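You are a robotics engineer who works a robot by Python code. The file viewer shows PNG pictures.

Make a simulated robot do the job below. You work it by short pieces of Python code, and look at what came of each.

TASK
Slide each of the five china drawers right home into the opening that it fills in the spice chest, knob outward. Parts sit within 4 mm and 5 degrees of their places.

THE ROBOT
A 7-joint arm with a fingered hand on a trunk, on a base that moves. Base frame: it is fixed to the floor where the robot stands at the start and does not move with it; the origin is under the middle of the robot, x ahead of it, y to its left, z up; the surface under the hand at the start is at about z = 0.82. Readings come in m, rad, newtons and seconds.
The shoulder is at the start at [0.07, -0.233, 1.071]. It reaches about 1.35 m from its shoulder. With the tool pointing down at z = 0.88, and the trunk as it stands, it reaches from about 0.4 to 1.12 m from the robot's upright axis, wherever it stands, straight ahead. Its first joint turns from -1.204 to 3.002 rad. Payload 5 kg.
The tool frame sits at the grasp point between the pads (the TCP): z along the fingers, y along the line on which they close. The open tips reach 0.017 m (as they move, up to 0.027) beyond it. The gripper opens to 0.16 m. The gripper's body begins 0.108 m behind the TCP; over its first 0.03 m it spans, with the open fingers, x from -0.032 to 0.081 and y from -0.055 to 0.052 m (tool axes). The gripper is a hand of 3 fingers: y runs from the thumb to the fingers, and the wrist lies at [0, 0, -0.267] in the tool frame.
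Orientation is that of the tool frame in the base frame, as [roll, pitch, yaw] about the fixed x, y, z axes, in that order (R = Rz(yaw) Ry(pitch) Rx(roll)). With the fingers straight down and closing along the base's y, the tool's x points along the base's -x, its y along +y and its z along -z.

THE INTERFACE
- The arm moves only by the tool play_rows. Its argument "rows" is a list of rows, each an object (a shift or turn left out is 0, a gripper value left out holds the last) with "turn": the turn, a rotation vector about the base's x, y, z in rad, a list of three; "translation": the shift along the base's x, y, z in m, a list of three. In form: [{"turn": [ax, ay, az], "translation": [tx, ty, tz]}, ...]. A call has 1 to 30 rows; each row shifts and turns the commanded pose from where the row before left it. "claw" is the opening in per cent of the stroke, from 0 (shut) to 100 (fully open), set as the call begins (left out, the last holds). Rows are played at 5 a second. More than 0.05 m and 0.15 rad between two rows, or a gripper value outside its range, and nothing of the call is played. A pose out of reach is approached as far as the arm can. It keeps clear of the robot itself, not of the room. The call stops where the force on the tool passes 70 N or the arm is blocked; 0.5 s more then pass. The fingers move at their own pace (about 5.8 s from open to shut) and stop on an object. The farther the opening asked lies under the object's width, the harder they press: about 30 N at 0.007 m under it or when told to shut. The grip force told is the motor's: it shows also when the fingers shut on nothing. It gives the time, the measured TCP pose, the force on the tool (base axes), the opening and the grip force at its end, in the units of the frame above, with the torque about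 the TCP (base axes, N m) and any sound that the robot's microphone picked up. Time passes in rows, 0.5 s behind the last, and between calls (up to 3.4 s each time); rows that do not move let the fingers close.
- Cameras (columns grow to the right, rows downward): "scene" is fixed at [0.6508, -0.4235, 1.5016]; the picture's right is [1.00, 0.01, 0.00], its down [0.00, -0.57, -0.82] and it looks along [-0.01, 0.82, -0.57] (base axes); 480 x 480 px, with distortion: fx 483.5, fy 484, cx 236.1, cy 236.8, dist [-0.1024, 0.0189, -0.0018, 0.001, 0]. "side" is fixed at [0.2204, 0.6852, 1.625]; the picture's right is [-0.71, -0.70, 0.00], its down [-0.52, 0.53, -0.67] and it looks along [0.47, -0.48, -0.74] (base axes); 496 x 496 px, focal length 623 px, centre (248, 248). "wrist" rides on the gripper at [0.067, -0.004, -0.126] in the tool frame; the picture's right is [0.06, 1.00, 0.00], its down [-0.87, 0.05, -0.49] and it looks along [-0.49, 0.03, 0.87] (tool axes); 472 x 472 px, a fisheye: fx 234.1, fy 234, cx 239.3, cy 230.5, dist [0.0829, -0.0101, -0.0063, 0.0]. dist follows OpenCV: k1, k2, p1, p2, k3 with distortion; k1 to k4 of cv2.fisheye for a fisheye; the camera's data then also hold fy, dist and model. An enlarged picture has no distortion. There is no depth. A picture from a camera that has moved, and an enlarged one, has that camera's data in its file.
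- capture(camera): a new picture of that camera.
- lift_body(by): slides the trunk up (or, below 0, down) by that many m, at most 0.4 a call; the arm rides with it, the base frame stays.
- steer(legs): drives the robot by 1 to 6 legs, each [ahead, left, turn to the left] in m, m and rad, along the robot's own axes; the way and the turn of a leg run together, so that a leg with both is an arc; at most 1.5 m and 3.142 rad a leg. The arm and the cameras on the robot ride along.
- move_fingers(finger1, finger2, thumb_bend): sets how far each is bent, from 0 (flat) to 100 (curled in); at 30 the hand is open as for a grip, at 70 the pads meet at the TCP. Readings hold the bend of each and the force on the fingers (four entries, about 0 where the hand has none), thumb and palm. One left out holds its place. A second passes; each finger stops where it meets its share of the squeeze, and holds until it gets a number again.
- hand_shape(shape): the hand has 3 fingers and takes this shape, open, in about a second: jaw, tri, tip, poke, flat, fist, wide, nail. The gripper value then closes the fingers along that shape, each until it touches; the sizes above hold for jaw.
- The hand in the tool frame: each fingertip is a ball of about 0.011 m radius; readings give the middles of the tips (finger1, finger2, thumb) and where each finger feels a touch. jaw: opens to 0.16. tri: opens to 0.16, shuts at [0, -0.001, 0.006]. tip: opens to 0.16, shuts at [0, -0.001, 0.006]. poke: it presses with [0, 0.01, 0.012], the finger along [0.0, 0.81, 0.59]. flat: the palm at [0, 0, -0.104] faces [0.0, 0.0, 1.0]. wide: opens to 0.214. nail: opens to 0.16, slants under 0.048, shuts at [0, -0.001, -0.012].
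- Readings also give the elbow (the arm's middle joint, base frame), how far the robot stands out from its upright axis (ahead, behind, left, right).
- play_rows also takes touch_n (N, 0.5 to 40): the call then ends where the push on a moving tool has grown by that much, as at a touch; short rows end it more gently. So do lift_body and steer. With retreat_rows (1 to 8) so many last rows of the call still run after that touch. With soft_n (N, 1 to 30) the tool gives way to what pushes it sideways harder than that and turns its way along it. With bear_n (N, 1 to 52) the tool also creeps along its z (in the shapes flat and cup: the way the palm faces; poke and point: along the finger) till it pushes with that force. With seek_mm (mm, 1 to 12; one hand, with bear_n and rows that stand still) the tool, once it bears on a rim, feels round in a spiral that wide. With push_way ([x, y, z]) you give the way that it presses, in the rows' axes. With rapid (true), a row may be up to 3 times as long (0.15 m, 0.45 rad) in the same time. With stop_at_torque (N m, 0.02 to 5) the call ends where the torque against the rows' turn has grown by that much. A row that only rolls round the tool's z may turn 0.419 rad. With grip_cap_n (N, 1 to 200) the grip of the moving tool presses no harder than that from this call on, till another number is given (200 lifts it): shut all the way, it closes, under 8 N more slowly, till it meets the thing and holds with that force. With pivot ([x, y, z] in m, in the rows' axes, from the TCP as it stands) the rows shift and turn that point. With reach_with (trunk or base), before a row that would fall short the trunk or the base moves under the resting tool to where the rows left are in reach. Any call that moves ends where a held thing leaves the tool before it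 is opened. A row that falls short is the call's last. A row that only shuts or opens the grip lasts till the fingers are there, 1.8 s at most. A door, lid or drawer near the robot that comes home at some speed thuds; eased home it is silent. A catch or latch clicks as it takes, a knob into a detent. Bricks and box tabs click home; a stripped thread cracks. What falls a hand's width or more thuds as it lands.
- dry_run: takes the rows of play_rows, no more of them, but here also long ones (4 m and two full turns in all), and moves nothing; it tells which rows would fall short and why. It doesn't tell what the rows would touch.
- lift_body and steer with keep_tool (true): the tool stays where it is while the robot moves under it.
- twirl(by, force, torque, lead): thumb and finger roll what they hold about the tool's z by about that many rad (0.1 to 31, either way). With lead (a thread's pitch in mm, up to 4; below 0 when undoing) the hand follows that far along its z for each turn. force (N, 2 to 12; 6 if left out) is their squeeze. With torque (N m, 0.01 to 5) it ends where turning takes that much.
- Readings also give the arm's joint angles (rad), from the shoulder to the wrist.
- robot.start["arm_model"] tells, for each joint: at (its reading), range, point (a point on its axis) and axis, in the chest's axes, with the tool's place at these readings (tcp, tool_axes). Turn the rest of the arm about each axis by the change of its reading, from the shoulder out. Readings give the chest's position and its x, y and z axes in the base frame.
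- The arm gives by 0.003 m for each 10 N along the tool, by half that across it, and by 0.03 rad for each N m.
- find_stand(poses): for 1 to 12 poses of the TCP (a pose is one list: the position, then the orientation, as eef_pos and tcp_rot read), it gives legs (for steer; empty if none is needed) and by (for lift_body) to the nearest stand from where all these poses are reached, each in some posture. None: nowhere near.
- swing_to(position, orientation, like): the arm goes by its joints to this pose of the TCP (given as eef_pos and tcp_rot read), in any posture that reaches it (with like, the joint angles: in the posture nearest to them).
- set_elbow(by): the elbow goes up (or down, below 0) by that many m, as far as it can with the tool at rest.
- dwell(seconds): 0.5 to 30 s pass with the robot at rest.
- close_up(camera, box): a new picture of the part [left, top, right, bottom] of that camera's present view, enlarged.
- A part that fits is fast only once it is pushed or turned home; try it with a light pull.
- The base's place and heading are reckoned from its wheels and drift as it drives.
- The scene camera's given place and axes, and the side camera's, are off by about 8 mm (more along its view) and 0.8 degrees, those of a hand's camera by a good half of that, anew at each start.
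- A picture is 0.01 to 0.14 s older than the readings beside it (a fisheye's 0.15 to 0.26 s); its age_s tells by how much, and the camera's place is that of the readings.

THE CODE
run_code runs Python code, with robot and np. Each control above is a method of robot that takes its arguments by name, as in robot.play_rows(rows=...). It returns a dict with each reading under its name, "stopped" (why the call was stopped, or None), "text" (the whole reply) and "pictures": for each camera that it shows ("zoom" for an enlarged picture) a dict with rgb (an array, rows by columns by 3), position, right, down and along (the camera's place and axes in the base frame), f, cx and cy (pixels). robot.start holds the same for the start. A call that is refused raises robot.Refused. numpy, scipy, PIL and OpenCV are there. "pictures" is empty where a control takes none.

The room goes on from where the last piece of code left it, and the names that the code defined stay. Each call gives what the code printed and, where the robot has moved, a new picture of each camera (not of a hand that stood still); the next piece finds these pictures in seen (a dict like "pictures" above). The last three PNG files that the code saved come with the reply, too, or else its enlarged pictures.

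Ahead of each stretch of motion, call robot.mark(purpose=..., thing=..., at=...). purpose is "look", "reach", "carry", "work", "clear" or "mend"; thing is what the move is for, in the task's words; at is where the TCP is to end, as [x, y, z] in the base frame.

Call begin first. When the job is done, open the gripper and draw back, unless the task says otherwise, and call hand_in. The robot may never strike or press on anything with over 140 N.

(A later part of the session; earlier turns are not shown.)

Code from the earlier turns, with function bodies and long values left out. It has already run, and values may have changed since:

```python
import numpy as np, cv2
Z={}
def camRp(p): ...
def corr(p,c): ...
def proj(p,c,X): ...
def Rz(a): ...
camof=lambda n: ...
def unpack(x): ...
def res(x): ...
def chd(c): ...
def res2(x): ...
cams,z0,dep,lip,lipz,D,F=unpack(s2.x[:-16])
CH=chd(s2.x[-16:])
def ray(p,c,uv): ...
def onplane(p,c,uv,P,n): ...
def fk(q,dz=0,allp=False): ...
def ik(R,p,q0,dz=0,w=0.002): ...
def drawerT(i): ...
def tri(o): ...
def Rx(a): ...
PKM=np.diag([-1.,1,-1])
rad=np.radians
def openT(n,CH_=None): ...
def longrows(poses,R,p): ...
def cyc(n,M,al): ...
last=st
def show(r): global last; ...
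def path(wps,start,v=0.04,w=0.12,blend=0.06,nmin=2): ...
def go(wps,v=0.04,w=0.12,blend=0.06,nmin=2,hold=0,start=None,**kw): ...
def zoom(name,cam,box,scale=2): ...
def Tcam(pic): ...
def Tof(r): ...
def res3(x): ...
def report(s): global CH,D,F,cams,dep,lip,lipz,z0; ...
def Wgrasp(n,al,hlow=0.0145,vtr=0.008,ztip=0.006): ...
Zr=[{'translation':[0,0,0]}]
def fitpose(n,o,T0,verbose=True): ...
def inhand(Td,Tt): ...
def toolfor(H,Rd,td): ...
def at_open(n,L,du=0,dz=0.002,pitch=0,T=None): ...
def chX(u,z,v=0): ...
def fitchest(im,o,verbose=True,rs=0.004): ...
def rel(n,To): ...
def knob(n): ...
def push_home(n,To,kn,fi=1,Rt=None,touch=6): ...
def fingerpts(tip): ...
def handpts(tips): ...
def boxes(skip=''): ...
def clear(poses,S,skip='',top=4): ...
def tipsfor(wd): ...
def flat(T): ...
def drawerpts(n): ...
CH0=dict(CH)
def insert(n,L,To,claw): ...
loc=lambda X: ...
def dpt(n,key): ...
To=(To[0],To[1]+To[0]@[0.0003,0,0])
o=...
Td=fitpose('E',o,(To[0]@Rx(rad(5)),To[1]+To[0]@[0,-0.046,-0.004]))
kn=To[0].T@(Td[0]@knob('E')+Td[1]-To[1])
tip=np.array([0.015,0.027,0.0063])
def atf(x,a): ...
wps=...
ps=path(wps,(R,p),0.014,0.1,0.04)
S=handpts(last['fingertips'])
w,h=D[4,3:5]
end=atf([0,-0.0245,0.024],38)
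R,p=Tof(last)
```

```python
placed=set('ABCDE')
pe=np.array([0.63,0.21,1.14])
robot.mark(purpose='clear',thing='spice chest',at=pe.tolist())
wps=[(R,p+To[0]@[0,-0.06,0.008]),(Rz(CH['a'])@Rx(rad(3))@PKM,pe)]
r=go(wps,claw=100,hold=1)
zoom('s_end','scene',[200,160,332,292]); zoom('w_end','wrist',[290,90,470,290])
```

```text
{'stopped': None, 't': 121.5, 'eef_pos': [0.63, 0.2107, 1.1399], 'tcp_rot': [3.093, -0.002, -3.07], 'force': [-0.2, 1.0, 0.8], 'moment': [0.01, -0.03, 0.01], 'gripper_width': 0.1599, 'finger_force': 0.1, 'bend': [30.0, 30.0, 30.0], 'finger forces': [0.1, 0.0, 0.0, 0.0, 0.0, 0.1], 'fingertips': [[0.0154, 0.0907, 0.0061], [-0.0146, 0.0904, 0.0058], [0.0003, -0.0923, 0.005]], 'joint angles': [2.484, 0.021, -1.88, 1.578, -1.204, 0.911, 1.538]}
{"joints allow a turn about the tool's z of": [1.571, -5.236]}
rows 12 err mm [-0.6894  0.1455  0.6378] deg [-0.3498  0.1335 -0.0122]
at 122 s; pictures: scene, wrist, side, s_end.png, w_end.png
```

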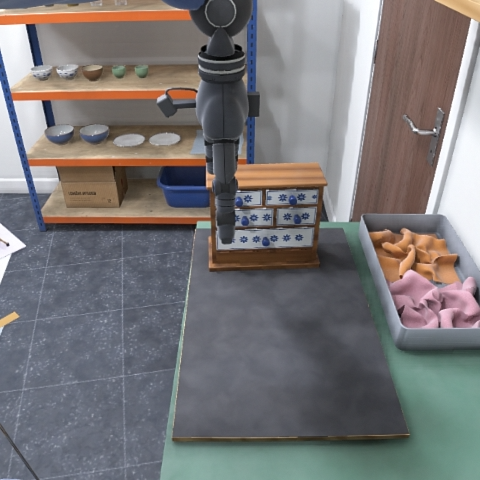

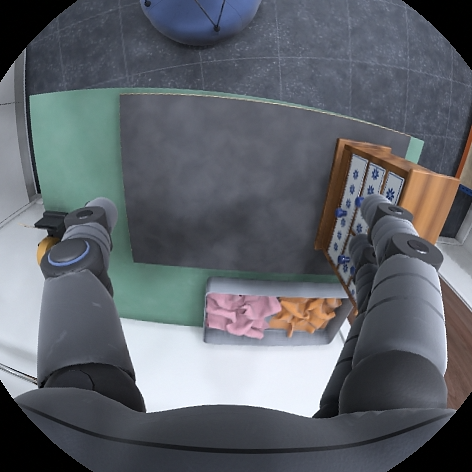

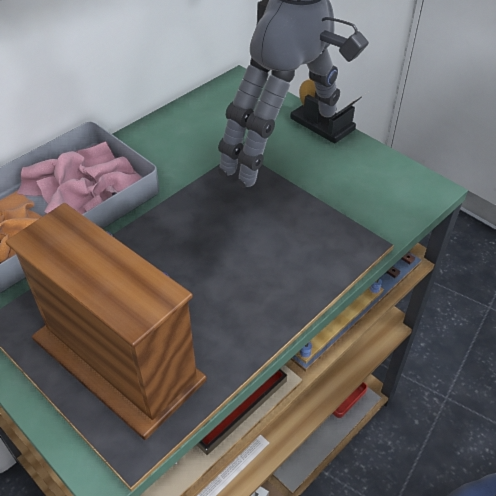

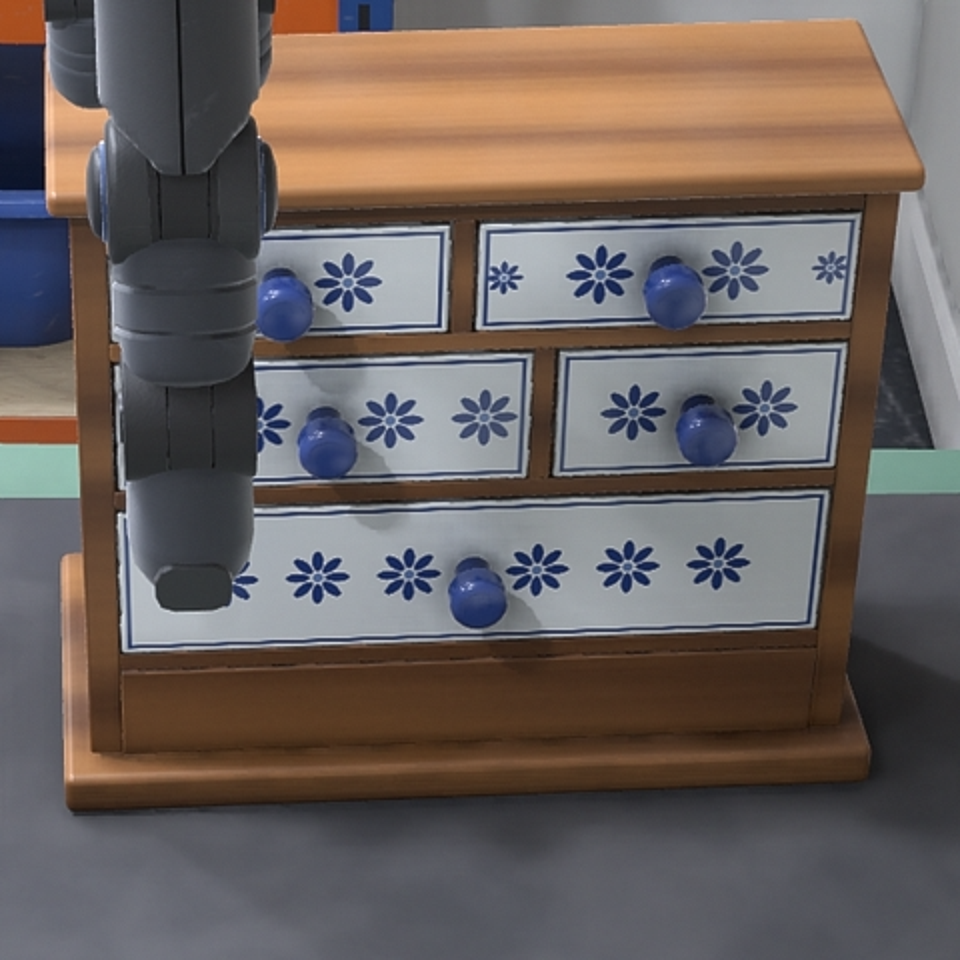

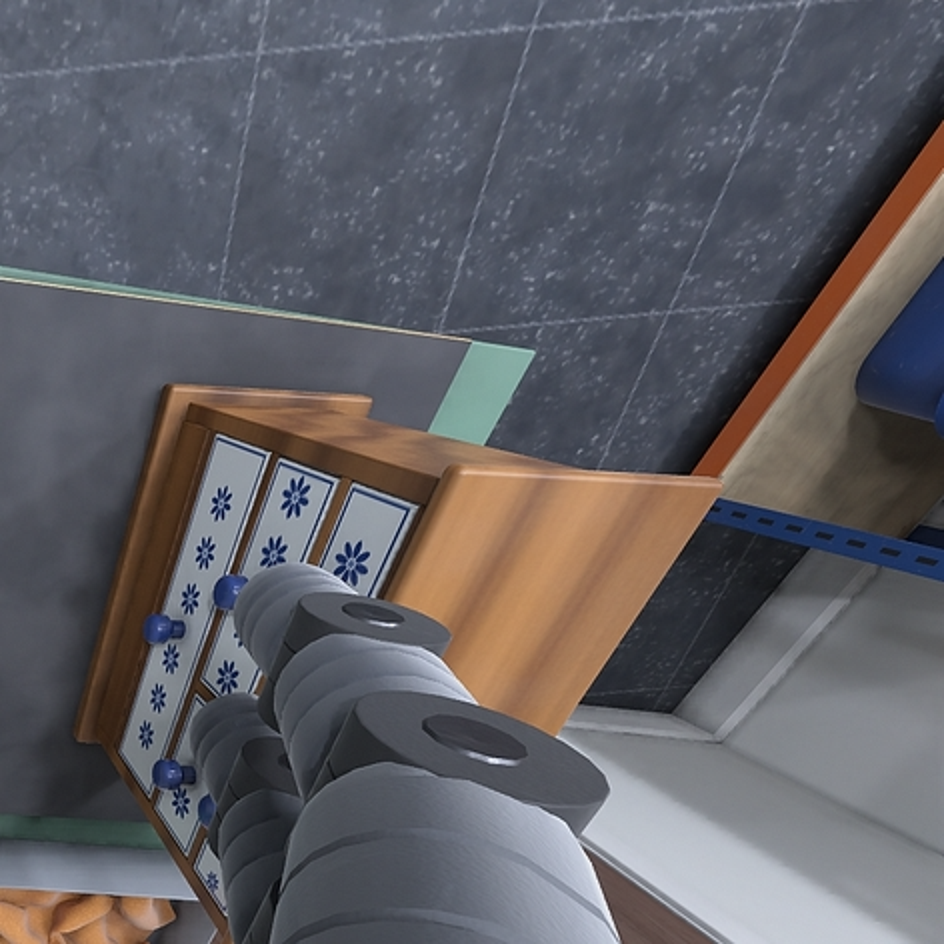

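```python
for n,uvs in {'D':[(348,281)],'B':[(505,276),(829,267)],'A':[(390,419),(484,416)],'C':[(633,412),(765,408)],'E':[(317,577),(718,563)]}.items():
    Ro,to=openT(n,CH0)
    print(n,[np.round(Ro.T@(onplane(Z['s_end'],cams[0],np.array(uv)/2,to+[0,0,knob(n)[2]],np.array([0,0,1.]))-to)*1000,1) for uv in uvs])
print('chest corner',proj(Z['s_end'],cams[0],Rz(CH0['a'])@[CH0['-w'],0,CH0['zp']]+[CH0['x'],CH0['y'],0])*2)
```

```text
D [array([18.9,  2.9, 16.9])]
B [array([-45.3,   2.8,  17. ]), array([46.6,  2.2, 17. ])]
A [array([19.5,  3. , 20.8]), array([46.7,  2.9, 20.8])]
C [array([-18.5,   2.2,  20.9]), array([20. ,  2.1, 20.9])]
E [array([-46.4,   2.5,  24.9]), array([73.6,  2.5, 24.9])]
chest corner [[ 90.8261 755.2044]]
at 122 s; pictures: none, as the robot has not moved
```

```python
a=Z['s_chest']['rgb']; b=robot.close_up(camera='scene',box=[200,155,332,287])['pictures']['zoom']['rgb']
c=Z['d_chest']['rgb']; d=robot.close_up(camera='side',box=[0,195,250,445])['pictures']['zoom']['rgb']
def sh(a,b,x,y,s=18,m=8):
    A=cv2.resize(a,None,fx=4,fy=4,interpolation=cv2.INTER_CUBIC);B=cv2.resize(b,None,fx=4,fy=4,interpolation=cv2.INTER_CUBIC)
    r=cv2.matchTemplate(B[4*(y-s-m):4*(y+s+m),4*(x-s-m):4*(x+s+m)],A[4*(y-s):4*(y+s),4*(x-s):4*(x+s)],cv2.TM_CCOEFF_NORMED); l=cv2.minMaxLoc(r)[3]; return (np.array(l)/4-m)
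print('scene plinth L,R, top R',sh(a,b,36,412),sh(a,b,430,402),sh(a,b,428,32)); print('side top FL, plinth',sh(c,d,380,198),sh(c,d,405,360))
```

```text
scene plinth L,R, top R [0.   1.75] [-0.25 -1.25] [-0.5 -1. ]
side top FL, plinth [-1.5  1. ] [-1.25  1.  ]
at 122 s; pictures: 228_zoom.png, 229_zoom.png
```

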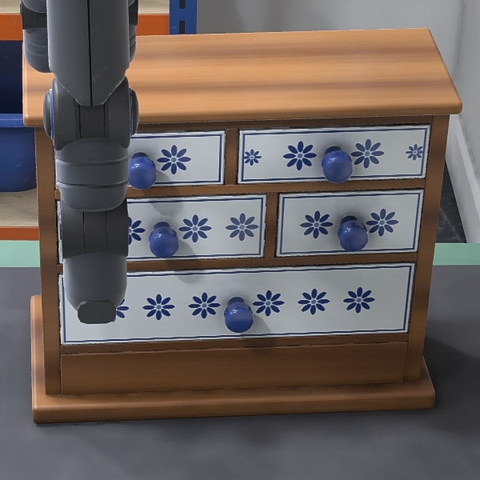

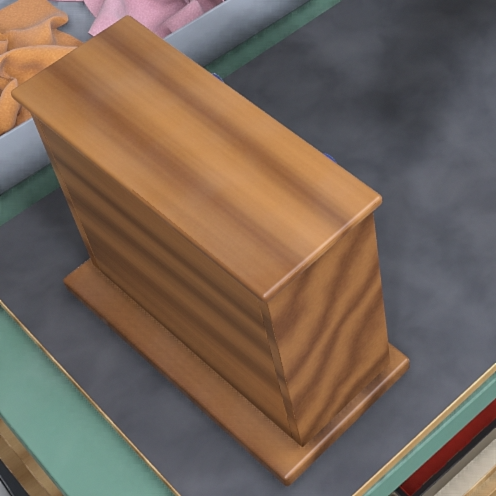

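Request:
hand_in()

```text
Handed in.
```

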